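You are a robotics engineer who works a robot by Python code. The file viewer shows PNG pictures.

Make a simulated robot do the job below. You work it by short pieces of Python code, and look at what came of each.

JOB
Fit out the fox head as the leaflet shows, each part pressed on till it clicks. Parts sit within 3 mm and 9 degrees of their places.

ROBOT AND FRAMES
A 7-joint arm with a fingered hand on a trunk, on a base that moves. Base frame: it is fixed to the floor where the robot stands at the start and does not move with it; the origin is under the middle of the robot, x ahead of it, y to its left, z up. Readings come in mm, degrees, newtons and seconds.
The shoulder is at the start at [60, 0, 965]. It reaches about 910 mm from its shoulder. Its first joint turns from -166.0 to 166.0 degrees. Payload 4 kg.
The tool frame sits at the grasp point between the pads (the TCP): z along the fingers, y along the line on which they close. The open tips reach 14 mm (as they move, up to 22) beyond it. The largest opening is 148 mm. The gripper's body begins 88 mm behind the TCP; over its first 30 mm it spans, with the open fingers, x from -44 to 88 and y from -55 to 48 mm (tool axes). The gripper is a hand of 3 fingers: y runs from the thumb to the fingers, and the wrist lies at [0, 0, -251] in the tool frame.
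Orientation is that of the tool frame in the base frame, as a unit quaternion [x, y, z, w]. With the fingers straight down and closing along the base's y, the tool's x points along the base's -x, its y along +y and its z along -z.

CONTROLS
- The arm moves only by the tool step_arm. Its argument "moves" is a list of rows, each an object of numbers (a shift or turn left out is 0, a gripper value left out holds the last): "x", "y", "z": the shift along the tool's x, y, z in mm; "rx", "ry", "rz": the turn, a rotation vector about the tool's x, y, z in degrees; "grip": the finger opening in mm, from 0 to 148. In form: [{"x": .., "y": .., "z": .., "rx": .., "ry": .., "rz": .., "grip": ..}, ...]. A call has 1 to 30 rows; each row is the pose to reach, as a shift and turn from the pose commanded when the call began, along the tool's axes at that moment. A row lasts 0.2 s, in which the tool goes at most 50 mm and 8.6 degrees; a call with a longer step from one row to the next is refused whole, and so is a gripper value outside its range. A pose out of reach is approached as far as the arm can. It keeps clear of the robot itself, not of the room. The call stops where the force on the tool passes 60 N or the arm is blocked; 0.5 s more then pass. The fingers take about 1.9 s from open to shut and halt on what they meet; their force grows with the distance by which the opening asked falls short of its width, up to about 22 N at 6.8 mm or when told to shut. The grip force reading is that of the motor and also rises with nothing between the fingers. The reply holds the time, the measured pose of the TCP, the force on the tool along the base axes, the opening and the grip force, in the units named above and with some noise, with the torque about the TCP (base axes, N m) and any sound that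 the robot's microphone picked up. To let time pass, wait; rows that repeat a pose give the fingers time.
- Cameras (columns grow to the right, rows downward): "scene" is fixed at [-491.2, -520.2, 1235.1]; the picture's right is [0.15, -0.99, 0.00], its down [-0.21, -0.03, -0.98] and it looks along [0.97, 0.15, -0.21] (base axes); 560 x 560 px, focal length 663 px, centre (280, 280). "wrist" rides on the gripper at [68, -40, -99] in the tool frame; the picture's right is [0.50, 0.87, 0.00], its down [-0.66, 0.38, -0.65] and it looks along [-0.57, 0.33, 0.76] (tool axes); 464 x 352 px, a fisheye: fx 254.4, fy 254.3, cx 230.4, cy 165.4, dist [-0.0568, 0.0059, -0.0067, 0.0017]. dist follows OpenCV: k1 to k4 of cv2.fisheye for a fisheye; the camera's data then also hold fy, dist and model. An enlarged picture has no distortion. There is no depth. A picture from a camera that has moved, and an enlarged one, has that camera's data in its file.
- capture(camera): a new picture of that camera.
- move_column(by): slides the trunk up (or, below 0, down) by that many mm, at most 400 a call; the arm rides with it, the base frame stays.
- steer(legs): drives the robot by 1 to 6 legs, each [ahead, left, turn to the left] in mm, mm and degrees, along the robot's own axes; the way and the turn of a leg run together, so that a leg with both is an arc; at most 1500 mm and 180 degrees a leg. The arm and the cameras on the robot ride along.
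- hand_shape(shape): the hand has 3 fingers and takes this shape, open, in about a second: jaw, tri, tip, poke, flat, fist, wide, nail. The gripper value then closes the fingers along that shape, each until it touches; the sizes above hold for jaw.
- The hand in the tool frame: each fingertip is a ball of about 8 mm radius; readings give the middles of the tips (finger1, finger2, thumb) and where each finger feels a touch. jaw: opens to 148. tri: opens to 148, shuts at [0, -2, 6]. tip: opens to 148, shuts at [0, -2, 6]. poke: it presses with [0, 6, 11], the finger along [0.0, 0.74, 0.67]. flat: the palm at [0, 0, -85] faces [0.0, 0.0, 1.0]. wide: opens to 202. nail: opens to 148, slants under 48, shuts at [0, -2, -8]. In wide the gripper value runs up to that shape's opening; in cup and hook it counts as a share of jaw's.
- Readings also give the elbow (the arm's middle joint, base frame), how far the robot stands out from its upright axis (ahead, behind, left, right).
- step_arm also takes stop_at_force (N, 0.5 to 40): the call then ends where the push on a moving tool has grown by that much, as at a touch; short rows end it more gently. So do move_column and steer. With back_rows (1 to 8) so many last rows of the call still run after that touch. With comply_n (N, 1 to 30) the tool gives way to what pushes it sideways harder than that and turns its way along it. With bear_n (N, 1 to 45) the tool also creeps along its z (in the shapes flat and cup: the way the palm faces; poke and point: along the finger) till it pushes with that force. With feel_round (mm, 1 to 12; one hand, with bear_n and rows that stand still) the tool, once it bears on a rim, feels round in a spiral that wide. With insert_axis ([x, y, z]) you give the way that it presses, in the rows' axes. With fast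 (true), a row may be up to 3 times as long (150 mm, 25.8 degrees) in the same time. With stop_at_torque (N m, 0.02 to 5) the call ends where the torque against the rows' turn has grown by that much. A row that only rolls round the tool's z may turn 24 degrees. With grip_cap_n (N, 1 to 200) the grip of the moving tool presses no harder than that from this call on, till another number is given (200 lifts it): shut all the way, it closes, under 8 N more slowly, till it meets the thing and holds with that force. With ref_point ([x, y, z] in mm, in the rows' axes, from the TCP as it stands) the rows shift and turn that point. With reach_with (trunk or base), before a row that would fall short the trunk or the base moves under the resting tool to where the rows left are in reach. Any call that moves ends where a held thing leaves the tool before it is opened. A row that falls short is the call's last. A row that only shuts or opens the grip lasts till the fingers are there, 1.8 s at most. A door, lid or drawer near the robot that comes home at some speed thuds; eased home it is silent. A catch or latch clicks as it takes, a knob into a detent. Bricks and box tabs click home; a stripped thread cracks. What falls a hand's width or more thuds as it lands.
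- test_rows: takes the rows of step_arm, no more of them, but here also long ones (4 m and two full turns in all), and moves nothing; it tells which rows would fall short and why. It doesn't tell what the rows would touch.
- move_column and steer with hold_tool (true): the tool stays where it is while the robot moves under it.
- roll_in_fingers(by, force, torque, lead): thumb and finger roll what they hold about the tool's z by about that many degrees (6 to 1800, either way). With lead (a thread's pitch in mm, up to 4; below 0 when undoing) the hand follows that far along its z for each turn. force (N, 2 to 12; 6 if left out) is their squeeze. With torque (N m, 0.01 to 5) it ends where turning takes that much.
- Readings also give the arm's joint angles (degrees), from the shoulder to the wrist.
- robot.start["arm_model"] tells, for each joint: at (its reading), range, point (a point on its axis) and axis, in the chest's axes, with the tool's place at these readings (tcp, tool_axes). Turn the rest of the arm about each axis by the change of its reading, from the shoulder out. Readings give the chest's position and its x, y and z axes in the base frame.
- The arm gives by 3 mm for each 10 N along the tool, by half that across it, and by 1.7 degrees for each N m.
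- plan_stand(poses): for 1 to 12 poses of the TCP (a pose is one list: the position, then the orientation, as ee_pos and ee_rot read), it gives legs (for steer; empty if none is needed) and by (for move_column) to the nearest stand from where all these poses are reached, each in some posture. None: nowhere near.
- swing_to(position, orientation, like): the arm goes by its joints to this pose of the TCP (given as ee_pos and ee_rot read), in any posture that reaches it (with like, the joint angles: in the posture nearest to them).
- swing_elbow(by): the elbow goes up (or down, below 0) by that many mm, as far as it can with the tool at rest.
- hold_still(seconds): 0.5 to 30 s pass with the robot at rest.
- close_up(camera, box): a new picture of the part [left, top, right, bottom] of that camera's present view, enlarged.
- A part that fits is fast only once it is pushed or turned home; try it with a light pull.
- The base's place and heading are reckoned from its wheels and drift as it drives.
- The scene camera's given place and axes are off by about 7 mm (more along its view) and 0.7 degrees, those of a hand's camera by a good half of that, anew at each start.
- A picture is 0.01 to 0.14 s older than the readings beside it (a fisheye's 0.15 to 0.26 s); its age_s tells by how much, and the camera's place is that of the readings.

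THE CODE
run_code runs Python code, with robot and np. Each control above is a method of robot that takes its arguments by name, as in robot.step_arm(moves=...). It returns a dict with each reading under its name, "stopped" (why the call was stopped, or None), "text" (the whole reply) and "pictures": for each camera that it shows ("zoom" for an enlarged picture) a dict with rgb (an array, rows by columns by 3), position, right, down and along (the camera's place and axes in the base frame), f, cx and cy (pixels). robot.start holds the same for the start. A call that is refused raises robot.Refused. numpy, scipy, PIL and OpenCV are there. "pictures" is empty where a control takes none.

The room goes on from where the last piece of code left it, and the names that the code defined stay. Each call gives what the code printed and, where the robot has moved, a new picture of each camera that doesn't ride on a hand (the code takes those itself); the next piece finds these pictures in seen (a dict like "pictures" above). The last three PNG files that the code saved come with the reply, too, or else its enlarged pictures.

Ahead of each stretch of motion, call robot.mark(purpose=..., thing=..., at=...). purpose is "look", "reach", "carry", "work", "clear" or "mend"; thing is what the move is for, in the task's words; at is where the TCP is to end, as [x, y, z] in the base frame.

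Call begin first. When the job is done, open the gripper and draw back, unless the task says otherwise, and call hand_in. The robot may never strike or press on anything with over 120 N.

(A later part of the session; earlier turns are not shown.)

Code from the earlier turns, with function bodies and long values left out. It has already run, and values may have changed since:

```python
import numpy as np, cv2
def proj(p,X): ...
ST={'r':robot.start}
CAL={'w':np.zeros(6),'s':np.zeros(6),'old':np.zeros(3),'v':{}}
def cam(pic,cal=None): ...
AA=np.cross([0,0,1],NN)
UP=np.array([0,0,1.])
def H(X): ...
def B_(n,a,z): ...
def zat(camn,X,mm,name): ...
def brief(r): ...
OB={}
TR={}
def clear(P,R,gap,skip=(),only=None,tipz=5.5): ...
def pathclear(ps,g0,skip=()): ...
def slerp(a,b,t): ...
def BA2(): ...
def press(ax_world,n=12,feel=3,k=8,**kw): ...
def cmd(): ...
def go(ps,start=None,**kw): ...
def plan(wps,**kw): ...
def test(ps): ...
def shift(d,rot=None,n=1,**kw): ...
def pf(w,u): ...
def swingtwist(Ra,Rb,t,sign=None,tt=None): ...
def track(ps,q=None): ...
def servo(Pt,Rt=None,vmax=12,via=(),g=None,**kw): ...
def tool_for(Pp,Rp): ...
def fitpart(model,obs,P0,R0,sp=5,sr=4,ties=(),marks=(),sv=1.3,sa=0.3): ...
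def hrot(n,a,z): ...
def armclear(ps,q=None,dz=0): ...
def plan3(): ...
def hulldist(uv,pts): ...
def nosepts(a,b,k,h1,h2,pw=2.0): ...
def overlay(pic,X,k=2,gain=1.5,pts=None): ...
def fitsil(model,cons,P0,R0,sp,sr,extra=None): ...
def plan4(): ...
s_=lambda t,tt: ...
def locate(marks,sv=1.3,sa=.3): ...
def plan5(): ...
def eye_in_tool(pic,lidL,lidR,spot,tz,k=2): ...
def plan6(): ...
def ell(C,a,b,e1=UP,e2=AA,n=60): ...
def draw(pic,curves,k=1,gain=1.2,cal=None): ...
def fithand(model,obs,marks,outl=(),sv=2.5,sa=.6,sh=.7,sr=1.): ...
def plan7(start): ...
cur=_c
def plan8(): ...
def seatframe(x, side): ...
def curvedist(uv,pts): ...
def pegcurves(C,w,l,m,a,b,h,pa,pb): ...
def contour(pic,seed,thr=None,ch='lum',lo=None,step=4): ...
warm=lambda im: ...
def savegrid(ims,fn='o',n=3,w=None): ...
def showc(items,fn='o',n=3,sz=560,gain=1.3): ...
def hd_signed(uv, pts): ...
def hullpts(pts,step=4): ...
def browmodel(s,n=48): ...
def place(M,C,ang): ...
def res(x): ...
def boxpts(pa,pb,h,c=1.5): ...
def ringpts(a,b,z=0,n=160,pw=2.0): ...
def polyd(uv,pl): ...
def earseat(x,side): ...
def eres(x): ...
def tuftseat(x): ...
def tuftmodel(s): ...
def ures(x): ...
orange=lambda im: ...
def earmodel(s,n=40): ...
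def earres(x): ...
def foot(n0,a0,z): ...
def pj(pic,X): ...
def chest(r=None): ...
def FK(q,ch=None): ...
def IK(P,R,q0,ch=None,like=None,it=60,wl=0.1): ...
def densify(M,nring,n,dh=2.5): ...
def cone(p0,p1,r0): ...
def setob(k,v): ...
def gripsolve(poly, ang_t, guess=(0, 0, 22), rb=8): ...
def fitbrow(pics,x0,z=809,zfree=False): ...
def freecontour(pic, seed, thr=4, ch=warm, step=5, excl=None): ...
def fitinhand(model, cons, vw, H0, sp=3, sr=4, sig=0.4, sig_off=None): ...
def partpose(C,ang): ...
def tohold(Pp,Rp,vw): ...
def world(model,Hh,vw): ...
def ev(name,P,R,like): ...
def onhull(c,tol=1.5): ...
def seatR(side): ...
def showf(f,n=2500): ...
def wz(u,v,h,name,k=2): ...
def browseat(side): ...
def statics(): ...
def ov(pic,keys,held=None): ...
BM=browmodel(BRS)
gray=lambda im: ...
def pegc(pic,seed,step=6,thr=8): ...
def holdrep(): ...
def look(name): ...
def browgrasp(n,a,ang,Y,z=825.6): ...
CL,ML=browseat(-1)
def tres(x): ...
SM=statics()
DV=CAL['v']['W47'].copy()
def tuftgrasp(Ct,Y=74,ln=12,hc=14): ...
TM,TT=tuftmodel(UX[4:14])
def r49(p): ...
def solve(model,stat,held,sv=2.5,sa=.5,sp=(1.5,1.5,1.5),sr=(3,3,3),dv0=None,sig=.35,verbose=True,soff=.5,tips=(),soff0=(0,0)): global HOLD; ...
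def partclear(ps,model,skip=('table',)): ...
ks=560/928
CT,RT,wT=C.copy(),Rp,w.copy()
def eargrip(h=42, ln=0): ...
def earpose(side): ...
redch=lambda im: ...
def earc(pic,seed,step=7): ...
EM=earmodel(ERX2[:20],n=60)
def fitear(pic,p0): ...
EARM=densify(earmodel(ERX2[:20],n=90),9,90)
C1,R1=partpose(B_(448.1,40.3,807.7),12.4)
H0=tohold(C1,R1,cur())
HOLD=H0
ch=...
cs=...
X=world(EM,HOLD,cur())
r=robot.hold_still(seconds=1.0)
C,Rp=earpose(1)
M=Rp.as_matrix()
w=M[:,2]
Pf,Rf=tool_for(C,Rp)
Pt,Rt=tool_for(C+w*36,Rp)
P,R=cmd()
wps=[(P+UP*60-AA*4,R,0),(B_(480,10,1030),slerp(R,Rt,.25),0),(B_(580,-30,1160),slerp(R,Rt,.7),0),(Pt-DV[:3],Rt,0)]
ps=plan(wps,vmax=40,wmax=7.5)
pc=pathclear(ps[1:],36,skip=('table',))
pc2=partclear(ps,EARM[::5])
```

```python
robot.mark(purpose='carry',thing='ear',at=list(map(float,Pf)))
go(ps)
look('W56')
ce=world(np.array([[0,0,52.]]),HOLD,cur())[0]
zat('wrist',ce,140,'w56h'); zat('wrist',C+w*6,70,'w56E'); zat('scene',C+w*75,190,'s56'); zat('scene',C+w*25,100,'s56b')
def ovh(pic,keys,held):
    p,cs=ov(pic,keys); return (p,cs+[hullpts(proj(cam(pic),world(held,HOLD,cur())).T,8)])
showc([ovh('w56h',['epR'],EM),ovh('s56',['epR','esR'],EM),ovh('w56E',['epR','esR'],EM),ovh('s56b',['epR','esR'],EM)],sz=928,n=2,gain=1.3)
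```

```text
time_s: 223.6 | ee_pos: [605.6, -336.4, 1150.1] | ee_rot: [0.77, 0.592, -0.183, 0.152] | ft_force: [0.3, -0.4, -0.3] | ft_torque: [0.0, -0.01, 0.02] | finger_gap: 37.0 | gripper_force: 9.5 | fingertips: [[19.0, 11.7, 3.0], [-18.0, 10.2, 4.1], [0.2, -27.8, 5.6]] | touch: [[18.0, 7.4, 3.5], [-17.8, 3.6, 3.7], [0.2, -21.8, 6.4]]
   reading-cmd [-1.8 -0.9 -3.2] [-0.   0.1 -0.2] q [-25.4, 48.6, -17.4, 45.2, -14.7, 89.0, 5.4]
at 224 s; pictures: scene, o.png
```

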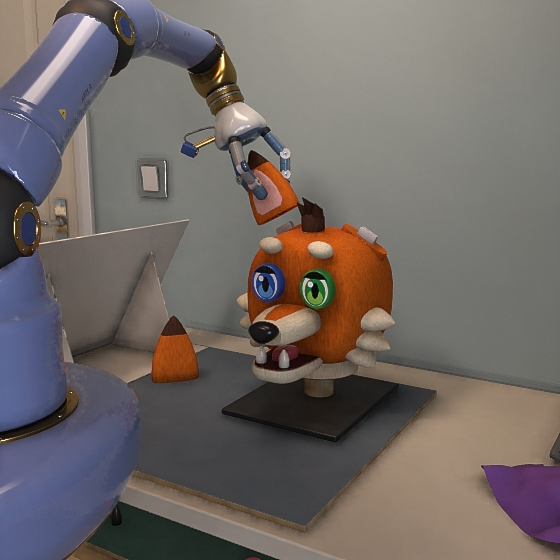

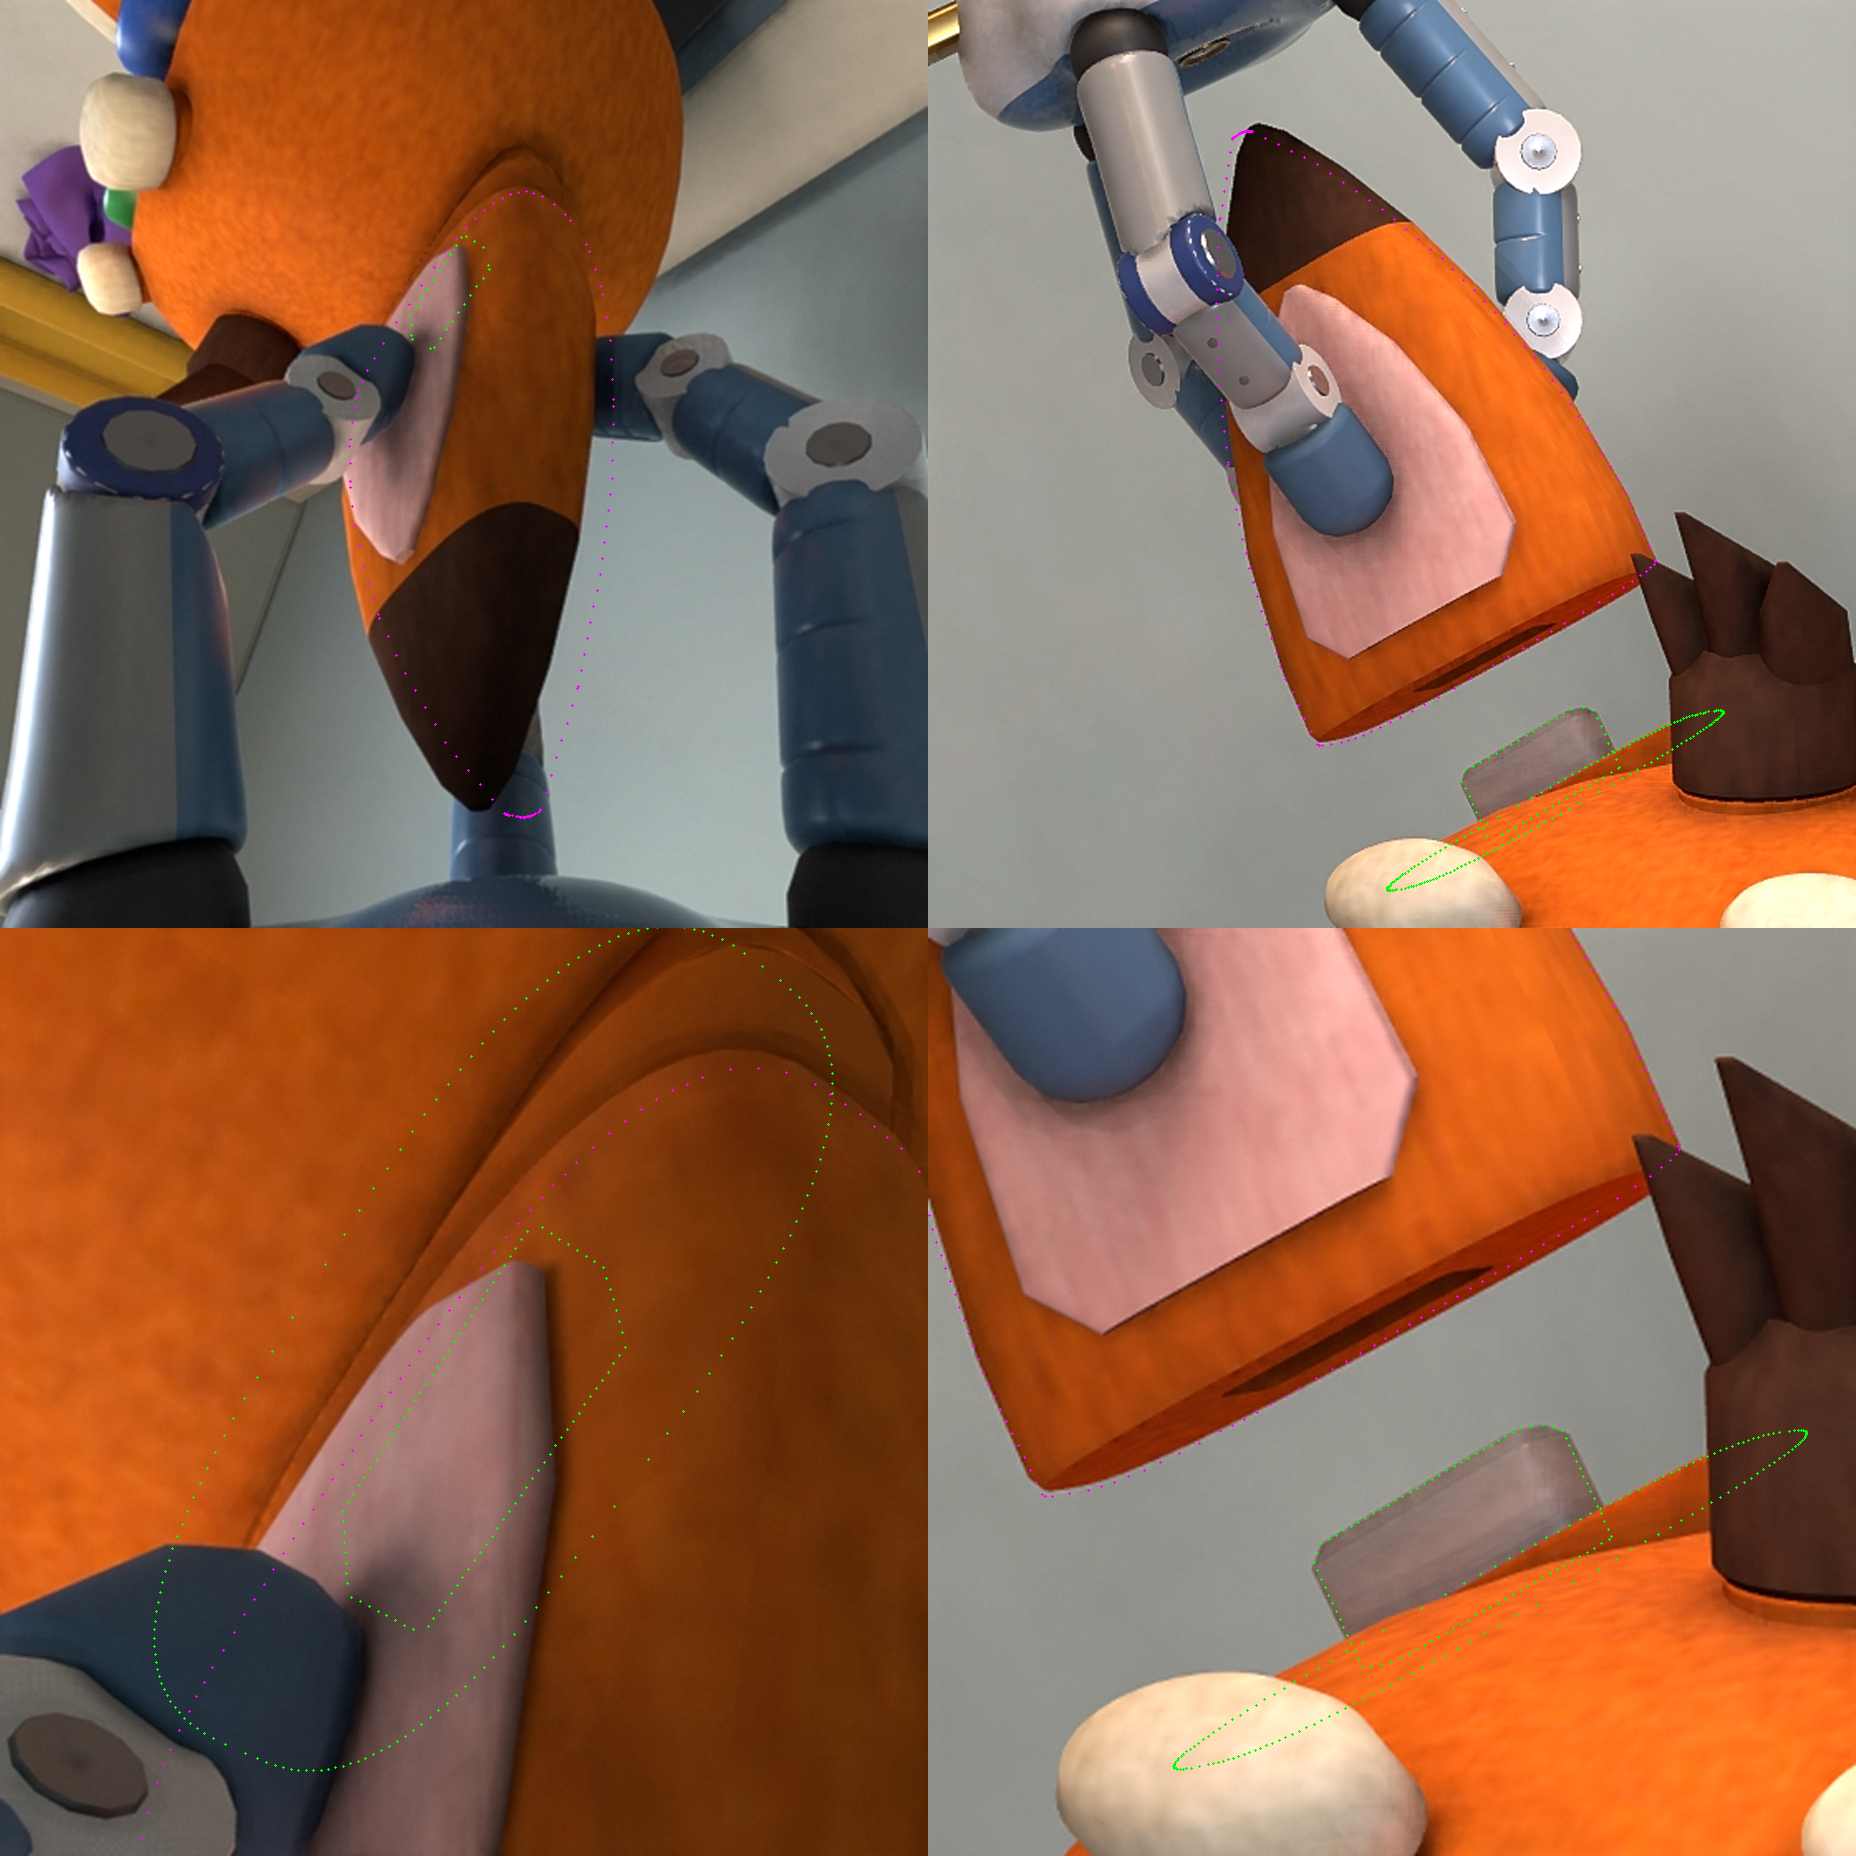

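```python
CR,MR=browseat(1); SM['bpN']=CR+BM@MR.T+MR[:,2]*.5; SM['bpM']=CL+BM@ML.T+ML[:,2]*.5; SM['tpM']=CT+RT.apply(TM)+wT*.5
zat('wrist',CR+MR[:,2]*8,44,'w56R'); zat('wrist',CL+ML[:,2]*8,44,'w56L'); zat('wrist',C+M[:,0]*28+w*3,56,'w56E'); zat('wrist',CT+UP*10,56,'w56T')
showc([ov('w56R',['bpN']),ov('w56L',['bpM']),ovh('w56E',['esR'],EM),ov('w56T',['tpM'])],sz=928,n=2,gain=1.7)
```

```text
at 224 s; pictures: o.png
```

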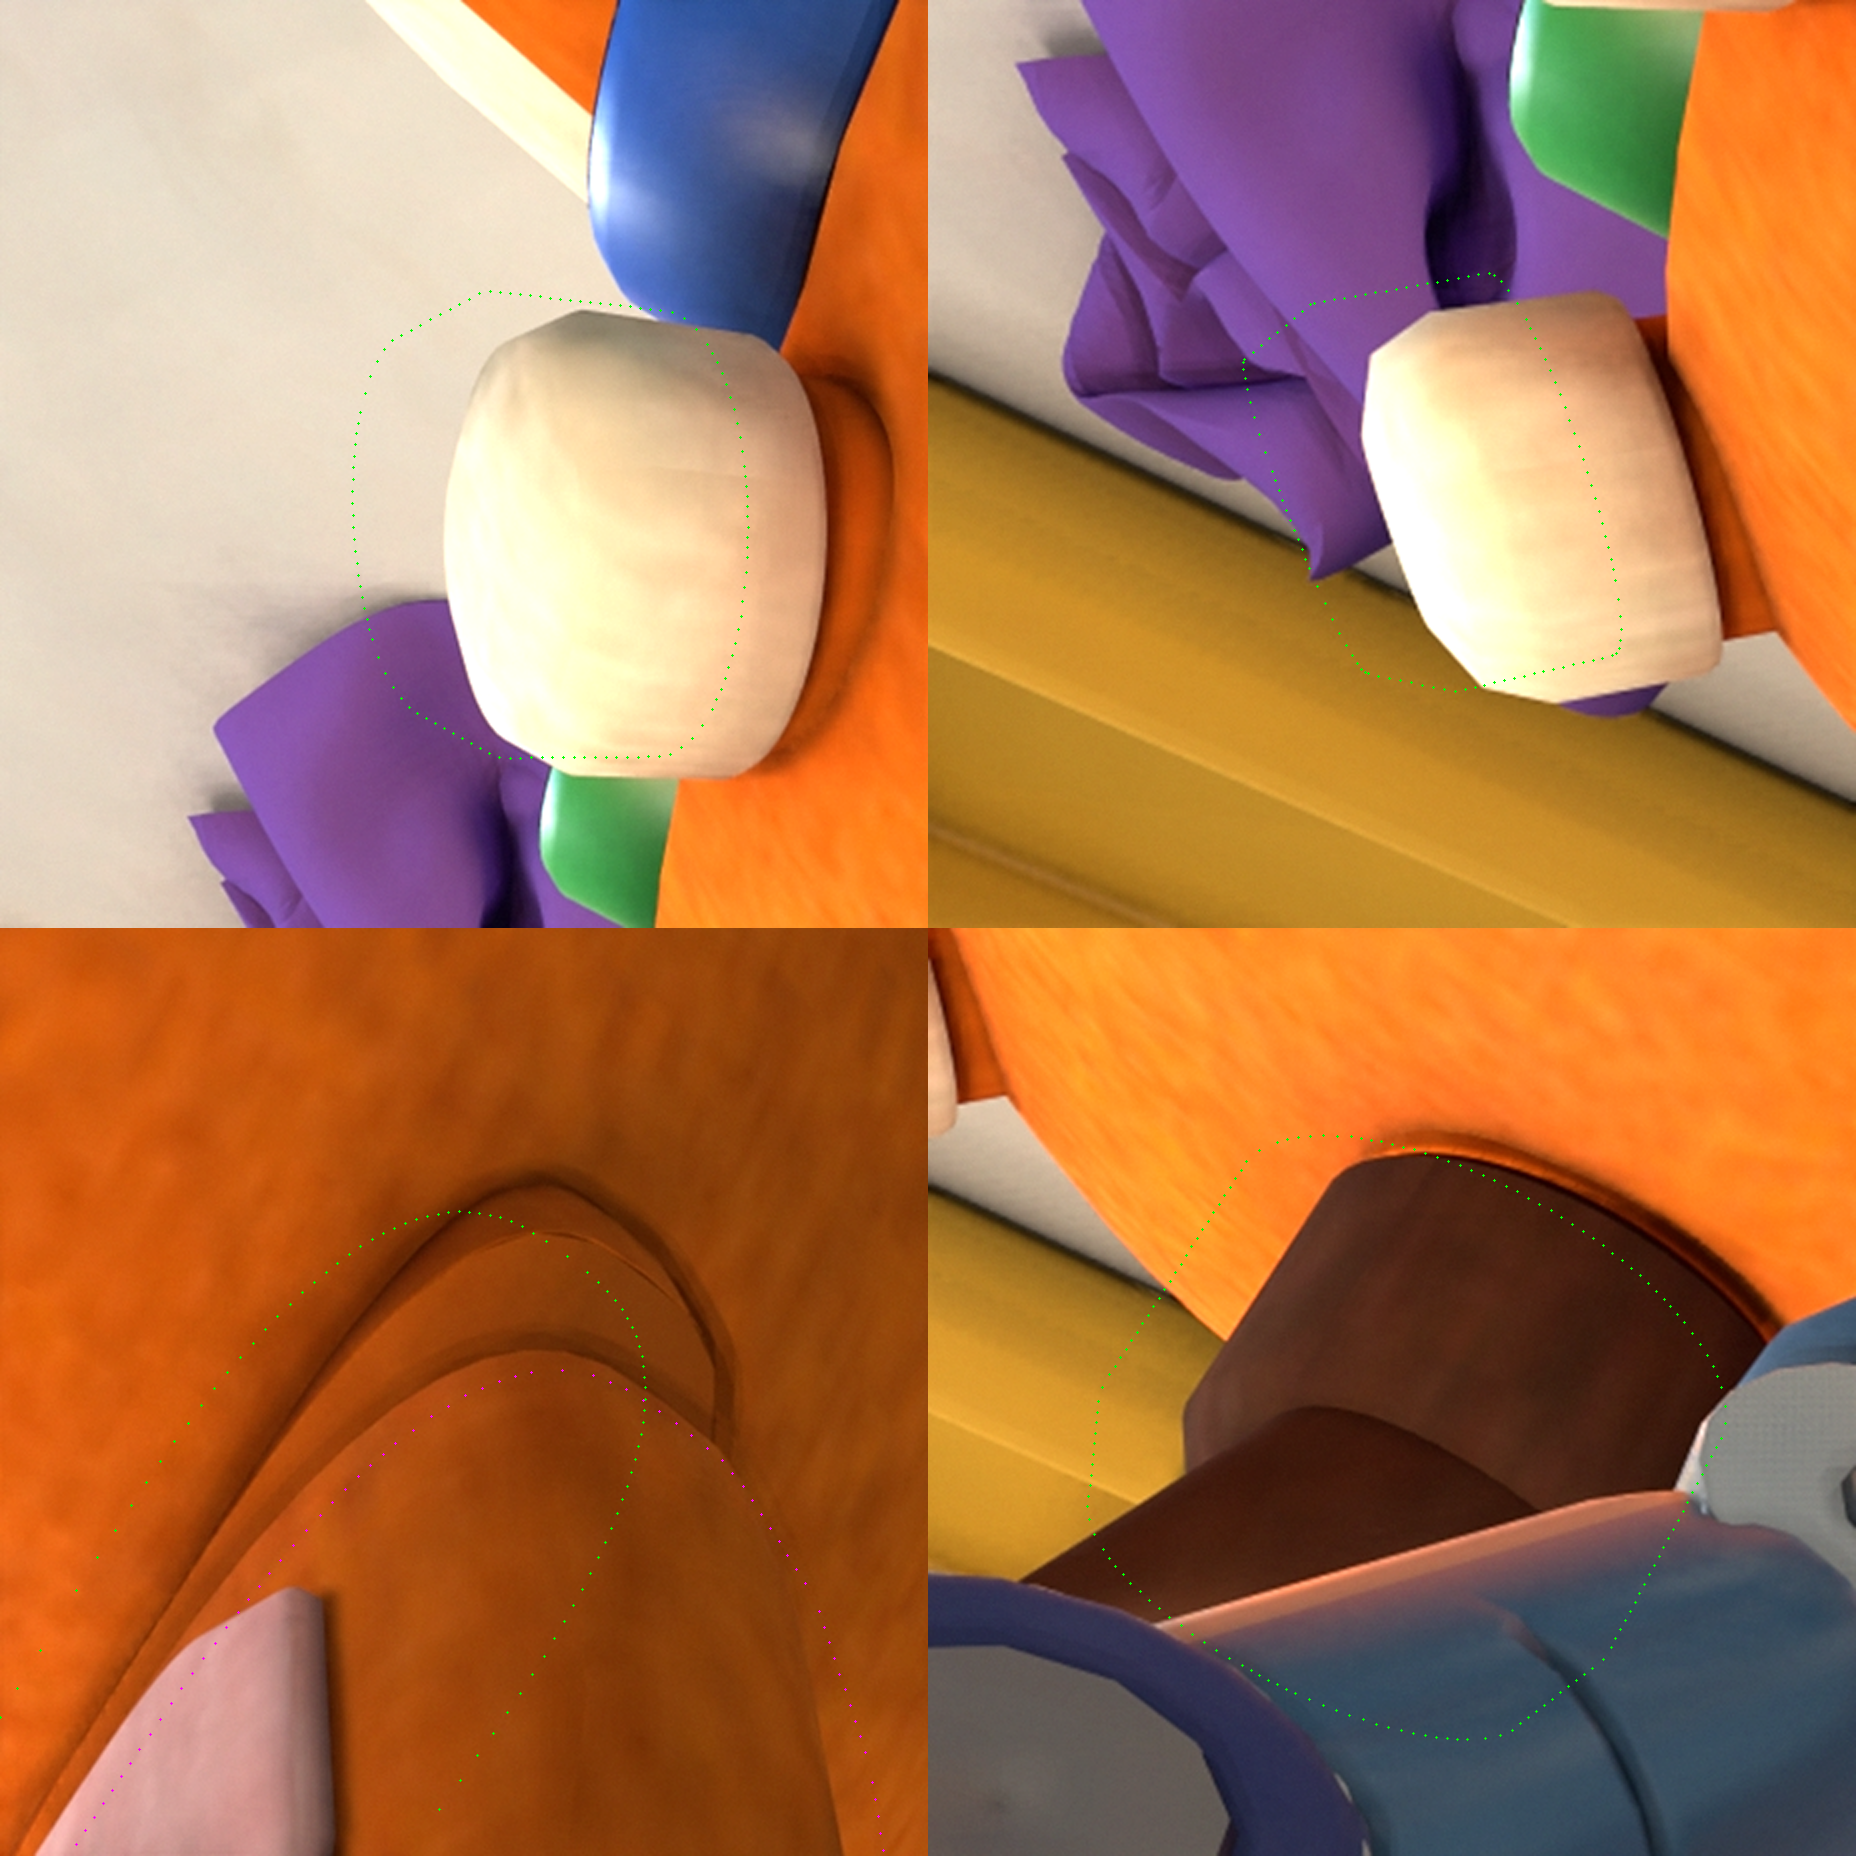

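```python
A2=lambda L,o=(0,0),k=.5: (np.array(L,float)-o)*k
stat=[('w56R','bpN',A2([(582,310),(670,322),(752,334),(785,358),(815,420),(828,520),(820,640),(790,730),(745,775),(660,778),(570,773),(505,738),(470,680),(446,590),(445,510),(462,420),(495,350)])),
 ('w56L','bpM',A2([(1435,312),(1520,300),(1600,291),(1625,305),(1660,390),(1695,500),(1718,610),(1719,665),(1640,688),(1555,703),(1482,688),(1425,620),(1385,520),(1362,430),(1372,355)],(928,0))),
 ('w56T','tpM',A2([(1184,1420),(1190,1395),(1260,1290),(1335,1180),(1370,1160),(1430,1153),(1510,1168),(1600,1208),(1690,1270),(1760,1340)],(928,928))),
 ('w56E','esR',A2([(545,1232),(600,1243),(650,1278),(695,1325),(716,1380),(712,1430),(490,1245),(420,1290),(350,1355),(270,1455),(190,1570),(110,1695)],(0,928))),
 ('s56b','epR',A2([(1313,1568),(1320,1548),(1420,1490),(1525,1428),(1560,1428),(1585,1470),(1602,1505),(1330,1605)],(928,928),ks))]
held=[('w56E',A2([(175,1655),(250,1548),(330,1458),(400,1400),(470,1362),(540,1349),(600,1361),(660,1397),(720,1452),(770,1540),(805,1640),(828,1760)],(0,928))),
 ('w56h',A2([(594,340),(594,400),(588,470),(578,540),(565,610),(548,680),(530,740),(510,785),(490,808),(470,808),(445,782),(410,725),(385,675),(368,632),(350,560),(342,490)])),
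 ('s56',A2([(1255,124),(1285,130),(1345,170),(1410,220),(1480,295),(1550,375),(1590,435),(1625,495),(1655,555),(1240,150),(1228,220),(1232,470),(1243,545),(1265,620),(1290,685),(1312,735),(1325,742),(1380,722),(1450,690),(1550,637),(1620,596)],(928,0),ks)),
 ('s56b',A2([(945,1265),(975,1345),(1005,1420),(1030,1475),(1048,1491),(1110,1478),(1200,1440),(1300,1390),(1420,1325),(1540,1258),(1640,1200),(1680,1152),(1660,1090),(1625,1015),(1585,945)],(928,928),ks))]
Hs=HOLD
solve(EM,stat,held,dv0=DV,sv=4,sa=.7,sp=(3,3,3),sr=(4,4,4),soff=.4,soff0=(1.0,-.2)); holdrep()
def inseat():
    Pc,Rc=cur(); Pp=Pc+Rc.apply(HOLD[0]); print('part in seat frame',(M.T@(Pp-C)).round(1), np.degrees((Rp.inv()*Rc*HOLD[1]).as_rotvec()).round(1))
inseat()
showc([ov('w56R',['bpN']),ov('w56L',['bpM']),ovh('w56E',['esR'],EM),ov('w56T',['tpM']),ovh('w56h',['epR'],EM),ovh('s56',['epR','esR'],EM)],sz=600,n=3,gain=1.5)
```

```text
view d [-5.6 -0.5 -1.4] [ 0.3  0.4 -0.1] hold d [ 0.4 -1.6  0.9 -1.   1.8 -0.1] soff [ 0.2 -0.4] cost 43.6
HOLD [ -4.4 -11.1  47.3] [ 4.5 -0.6  5.8]
part in seat frame [-1.6  5.7 31.4] [-0.2 -2.   0.2]
at 224 s; pictures: o.png
```

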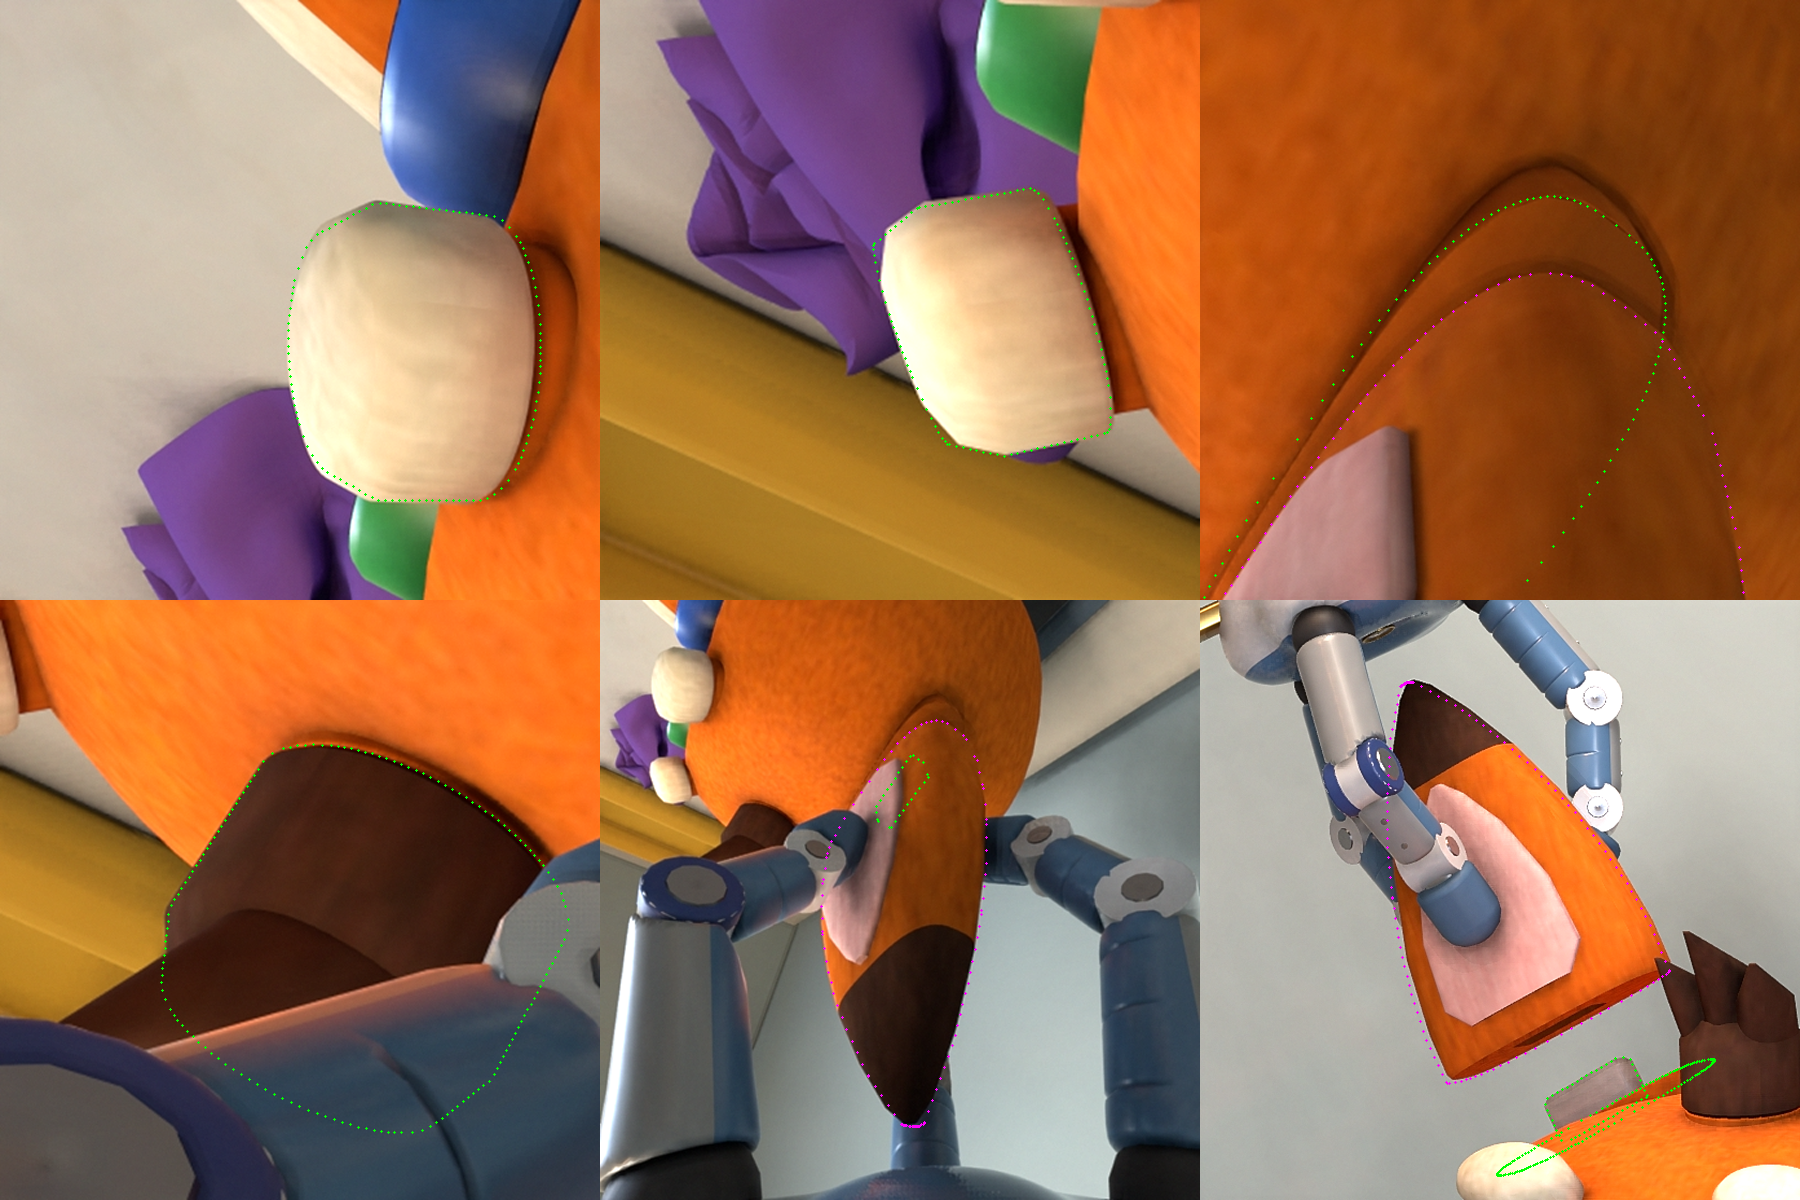

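```python
DV=CAL['v']['W56'].copy()
Pt,Rt=tool_for(C+w*17.5,Rp)
servo(Pt,Rt,vmax=8,stop_at_force=3)
look('W57')
ce=world(np.array([[0,0,52.]]),HOLD,cur())[0]
zat('wrist',ce,140,'w57h'); zat('wrist',C+M[:,0]*28+w*3,56,'w57E'); zat('wrist',CR+MR[:,2]*8,44,'w57R'); zat('scene',C+w*15,100,'s57b')
showc([ovh('w57h',['epR'],EM),ov('w57R',['bpN']),ovh('w57E',['esR'],EM),ovh('s57b',['epR','esR'],EM)],sz=928,n=2,gain=1.6); inseat()
```

```text
time_s: 224.7 | ee_pos: [610.6, -342.1, 1137.4] | ee_rot: [0.766, 0.591, -0.196, 0.161] | ft_force: [1.2, -0.5, -0.4] | ft_torque: [0.0, 0.02, 0.02] | finger_gap: 37.7 | gripper_force: 10.3 | fingertips: [[20.2, 11.8, 4.8], [-19.1, 10.0, 4.1], [0.2, -27.8, 5.6]] | touch: [[17.3, 6.3, 4.3], [-18.9, 4.2, 4.3], [0.1, -21.6, 6.6]]
   reading-cmd [-0.5 -0.5 -2. ] [-0.  -0.1  0.2] q [-25.5, 50.9, -17.9, 43.9, -15.6, 88.6, 5.7]
part in seat frame [ 0.1 -1.3 18.4] [-0.2 -0.1  0.2]
at 225 s; pictures: scene, o.png
```

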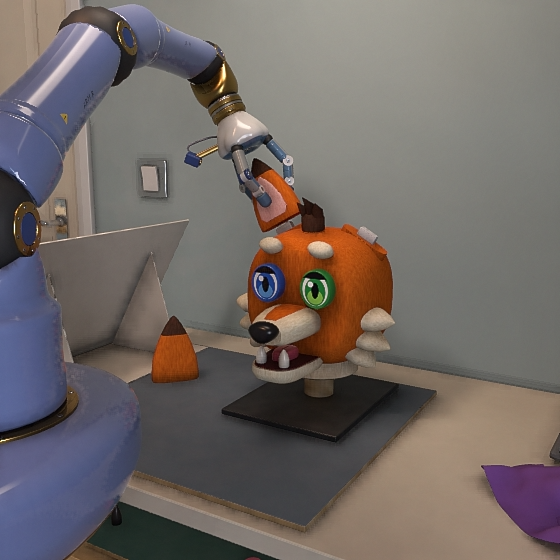

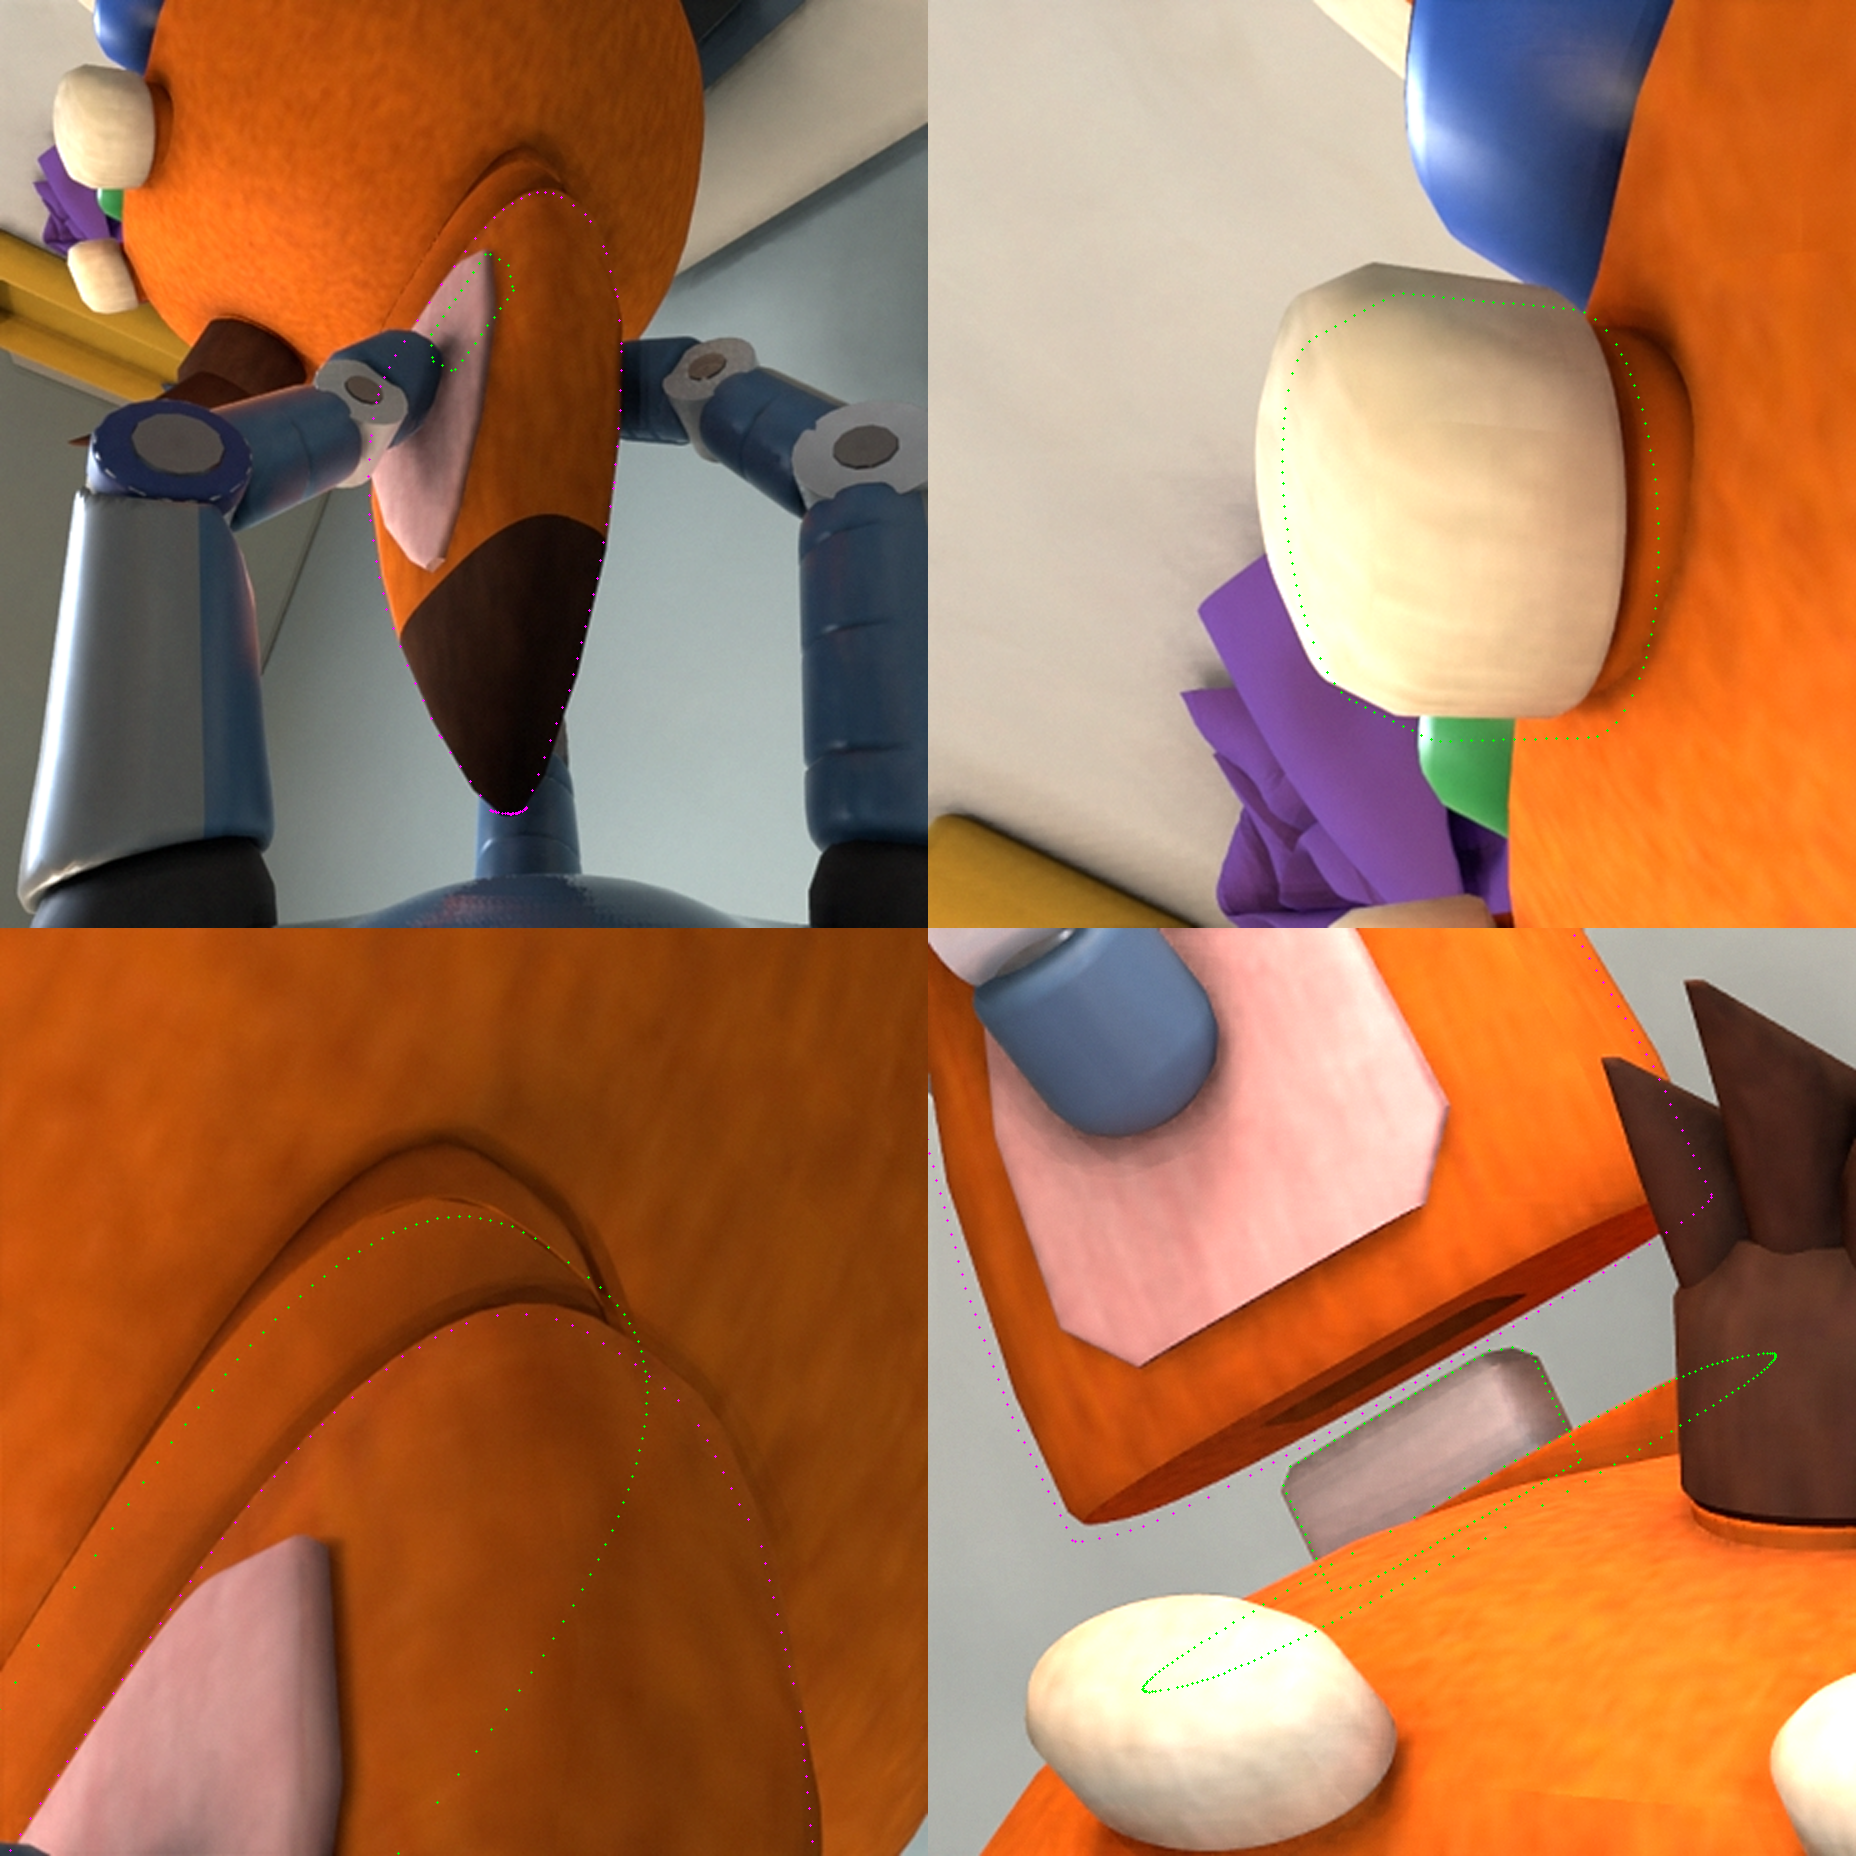

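```python
stat=[('w57R','bpN',A2([(1375,262),(1460,274),(1548,286),(1580,305),(1610,380),(1626,480),(1622,590),(1600,675),(1560,716),(1480,716),(1398,714),(1325,678),(1285,610),(1260,530),(1256,440),(1270,360),(1295,298)],(928,0))),
 ('w57E','esR',A2([(445,1197),(495,1208),(545,1240),(585,1280),(610,1320),(390,1210),(320,1250),(240,1325),(160,1425),(80,1545),(10,1655)],(0,928))),
 ('s57b','epR',A2([(1283,1492),(1290,1470),(1390,1412),(1495,1350),(1530,1350),(1555,1392),(1572,1428),(1300,1530)],(928,928),ks))]
held=[('w57E',A2([(190,1585),(260,1490),(330,1412),(400,1352),(470,1315),(535,1303),(595,1317),(650,1352),(700,1398),(745,1470),(780,1570),(805,1690),(820,1800)],(0,928))),
 ('w57h',A2([(622,340),(621,420),(615,490),(605,550),(590,620),(572,690),(553,750),(535,795),(515,814),(497,812),(472,785),(440,730),(415,680),(400,640),(382,570),(372,500)])),
 ('s57b',A2([(947,1190),(980,1295),(1015,1395),(1045,1460),(1070,1513),(1088,1524),(1150,1511),(1240,1472),(1340,1420),(1460,1352),(1560,1293),(1655,1238),(1665,1070),(1630,1010),(1590,940)],(928,928),ks))]
solve(EM,stat,held,dv0=DV,sv=3,sa=.5,sp=(1,1,1),sr=(1.5,1.5,1.5),soff=.4,soff0=(1.0,-.2)); holdrep(); inseat()
showc([ov('w57R',['bpN']),ovh('w57E',['esR'],EM),ovh('s57b',['epR','esR'],EM)],sz=600,n=3,gain=1.5)
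```

```text
view d [-4.5 -0.  -0.7] [0.3 0.2 0.4] hold d [ 1.   0.2 -0.2  0.2  0.6 -0.1] soff [ 0.2 -0.1] cost 16.6
HOLD [ -3.4 -10.9  47.1] [ 4.7 -0.1  5.6]
part in seat frame [ 1.2 -2.8 19.4] [-0.4 -0.7  0.7]
at 225 s; pictures: o.png
```

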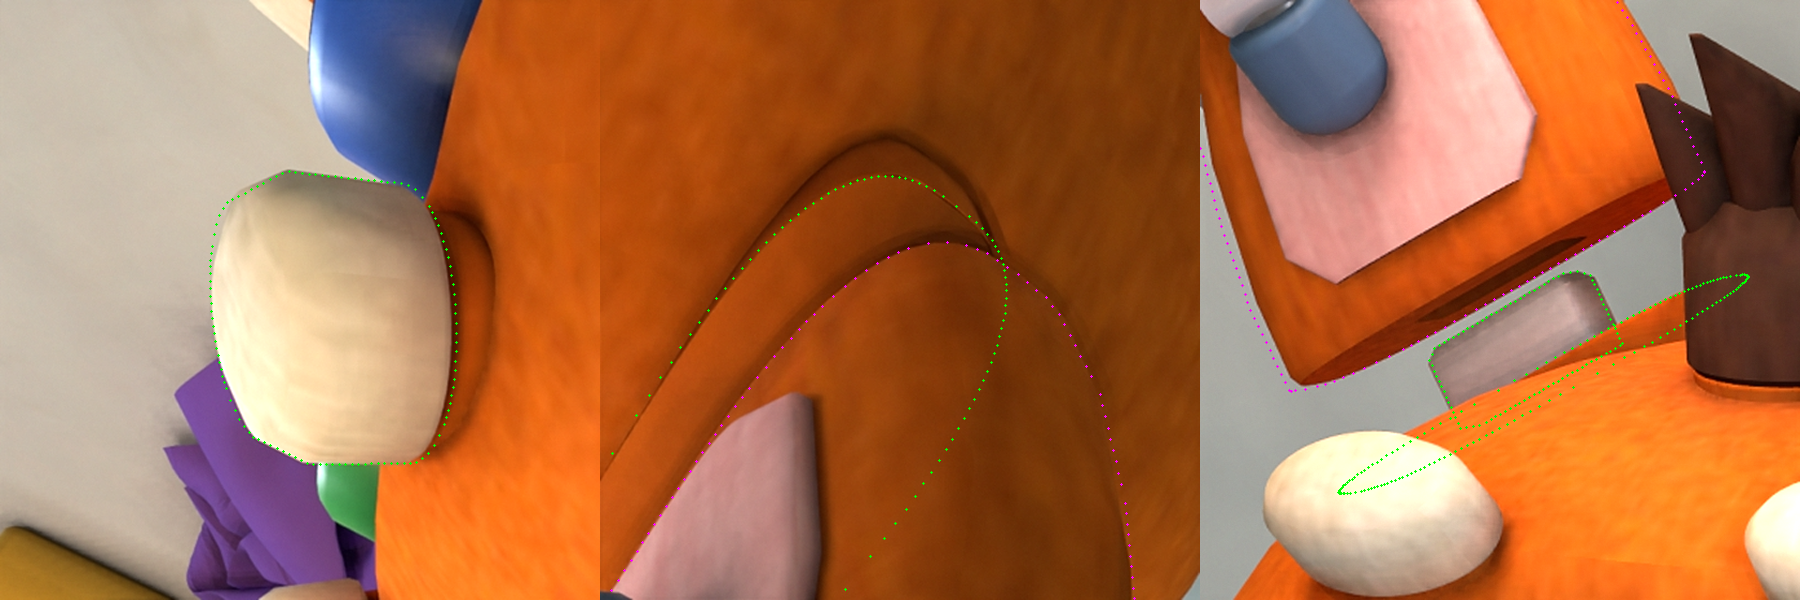

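```python
DV=CAL['v']['W57'].copy()
robot.mark(purpose='work',thing='ear',at=list(map(float,tool_for(C,Rp)[0])))
Pt,Rt=tool_for(C+w*14+M[:,0]*0.4,Rp)
servo(Pt,Rt,vmax=4,stop_at_force=4)
P0_=np.array(ST['r']['ee_pos'])
r=press(-w,12,3)
print('moved',(M.T@(np.array(r['ee_pos'])-P0_)).round(1))
zat('scene',C+w*40,150,'s58')
showc([('s58',[hullpts(proj(cam('s58'),C+Rp.apply(EM)).T,8)])],sz=928)
```

```text
time_s: 225.6 | ee_pos: [608.2, -342.5, 1133.1] | ee_rot: [0.768, 0.586, -0.2, 0.164] | ft_force: [-0.1, -0.3, -0.2] | ft_torque: [0.0, -0.02, 0.01] | finger_gap: 37.7 | gripper_force: 9.8 | fingertips: [[20.2, 11.8, 4.8], [-19.1, 10.0, 4.1], [0.2, -27.8, 5.6]] | touch: [[17.6, 6.7, 3.8], [-17.5, 3.8, 3.9], [-0.5, -22.2, 6.3]]
   reading-cmd [ 0.6  1.  -1.7] [ 0.  -0.4  0.4] q [-26.1, 50.2, -18.2, 46.5, -16.0, 87.1, 6.9]
time_s: 228.4 | ee_pos: [603.9, -350.7, 1120.2] | ee_rot: [0.77, 0.584, -0.203, 0.157] | ft_force: [-0.3, 4.1, 2.9] | mean force: [-0.03, 1.8, 3.82] | ft_torque: [-0.04, -0.05, -0.06] | finger_gap: 37.1 | gripper_force: 14.2 | fingertips: [[19.1, 11.7, 3.8], [-17.3, 8.2, 3.8], [0.2, -27.8, 5.6]] | touch: [[17.7, 6.2, 5.9], [-17.2, 3.9, 4.1], [0.5, -21.8, 6.1]] | the tool went since the first touch: [-1.1, -0.7, -0.5] | heard: snap | stopped in row 8: it sank and bears again, or is held from two sides; the commanded pose is now the measured one
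   reading-cmd [0. 0. 0.] [0. 0. 0.] q [-25.4, 50.2, -18.1, 48.5, -15.7, 85.6, 7.0]
moved [ -1.6   0.7 -15.8]
at 228 s; pictures: scene, o.png
```

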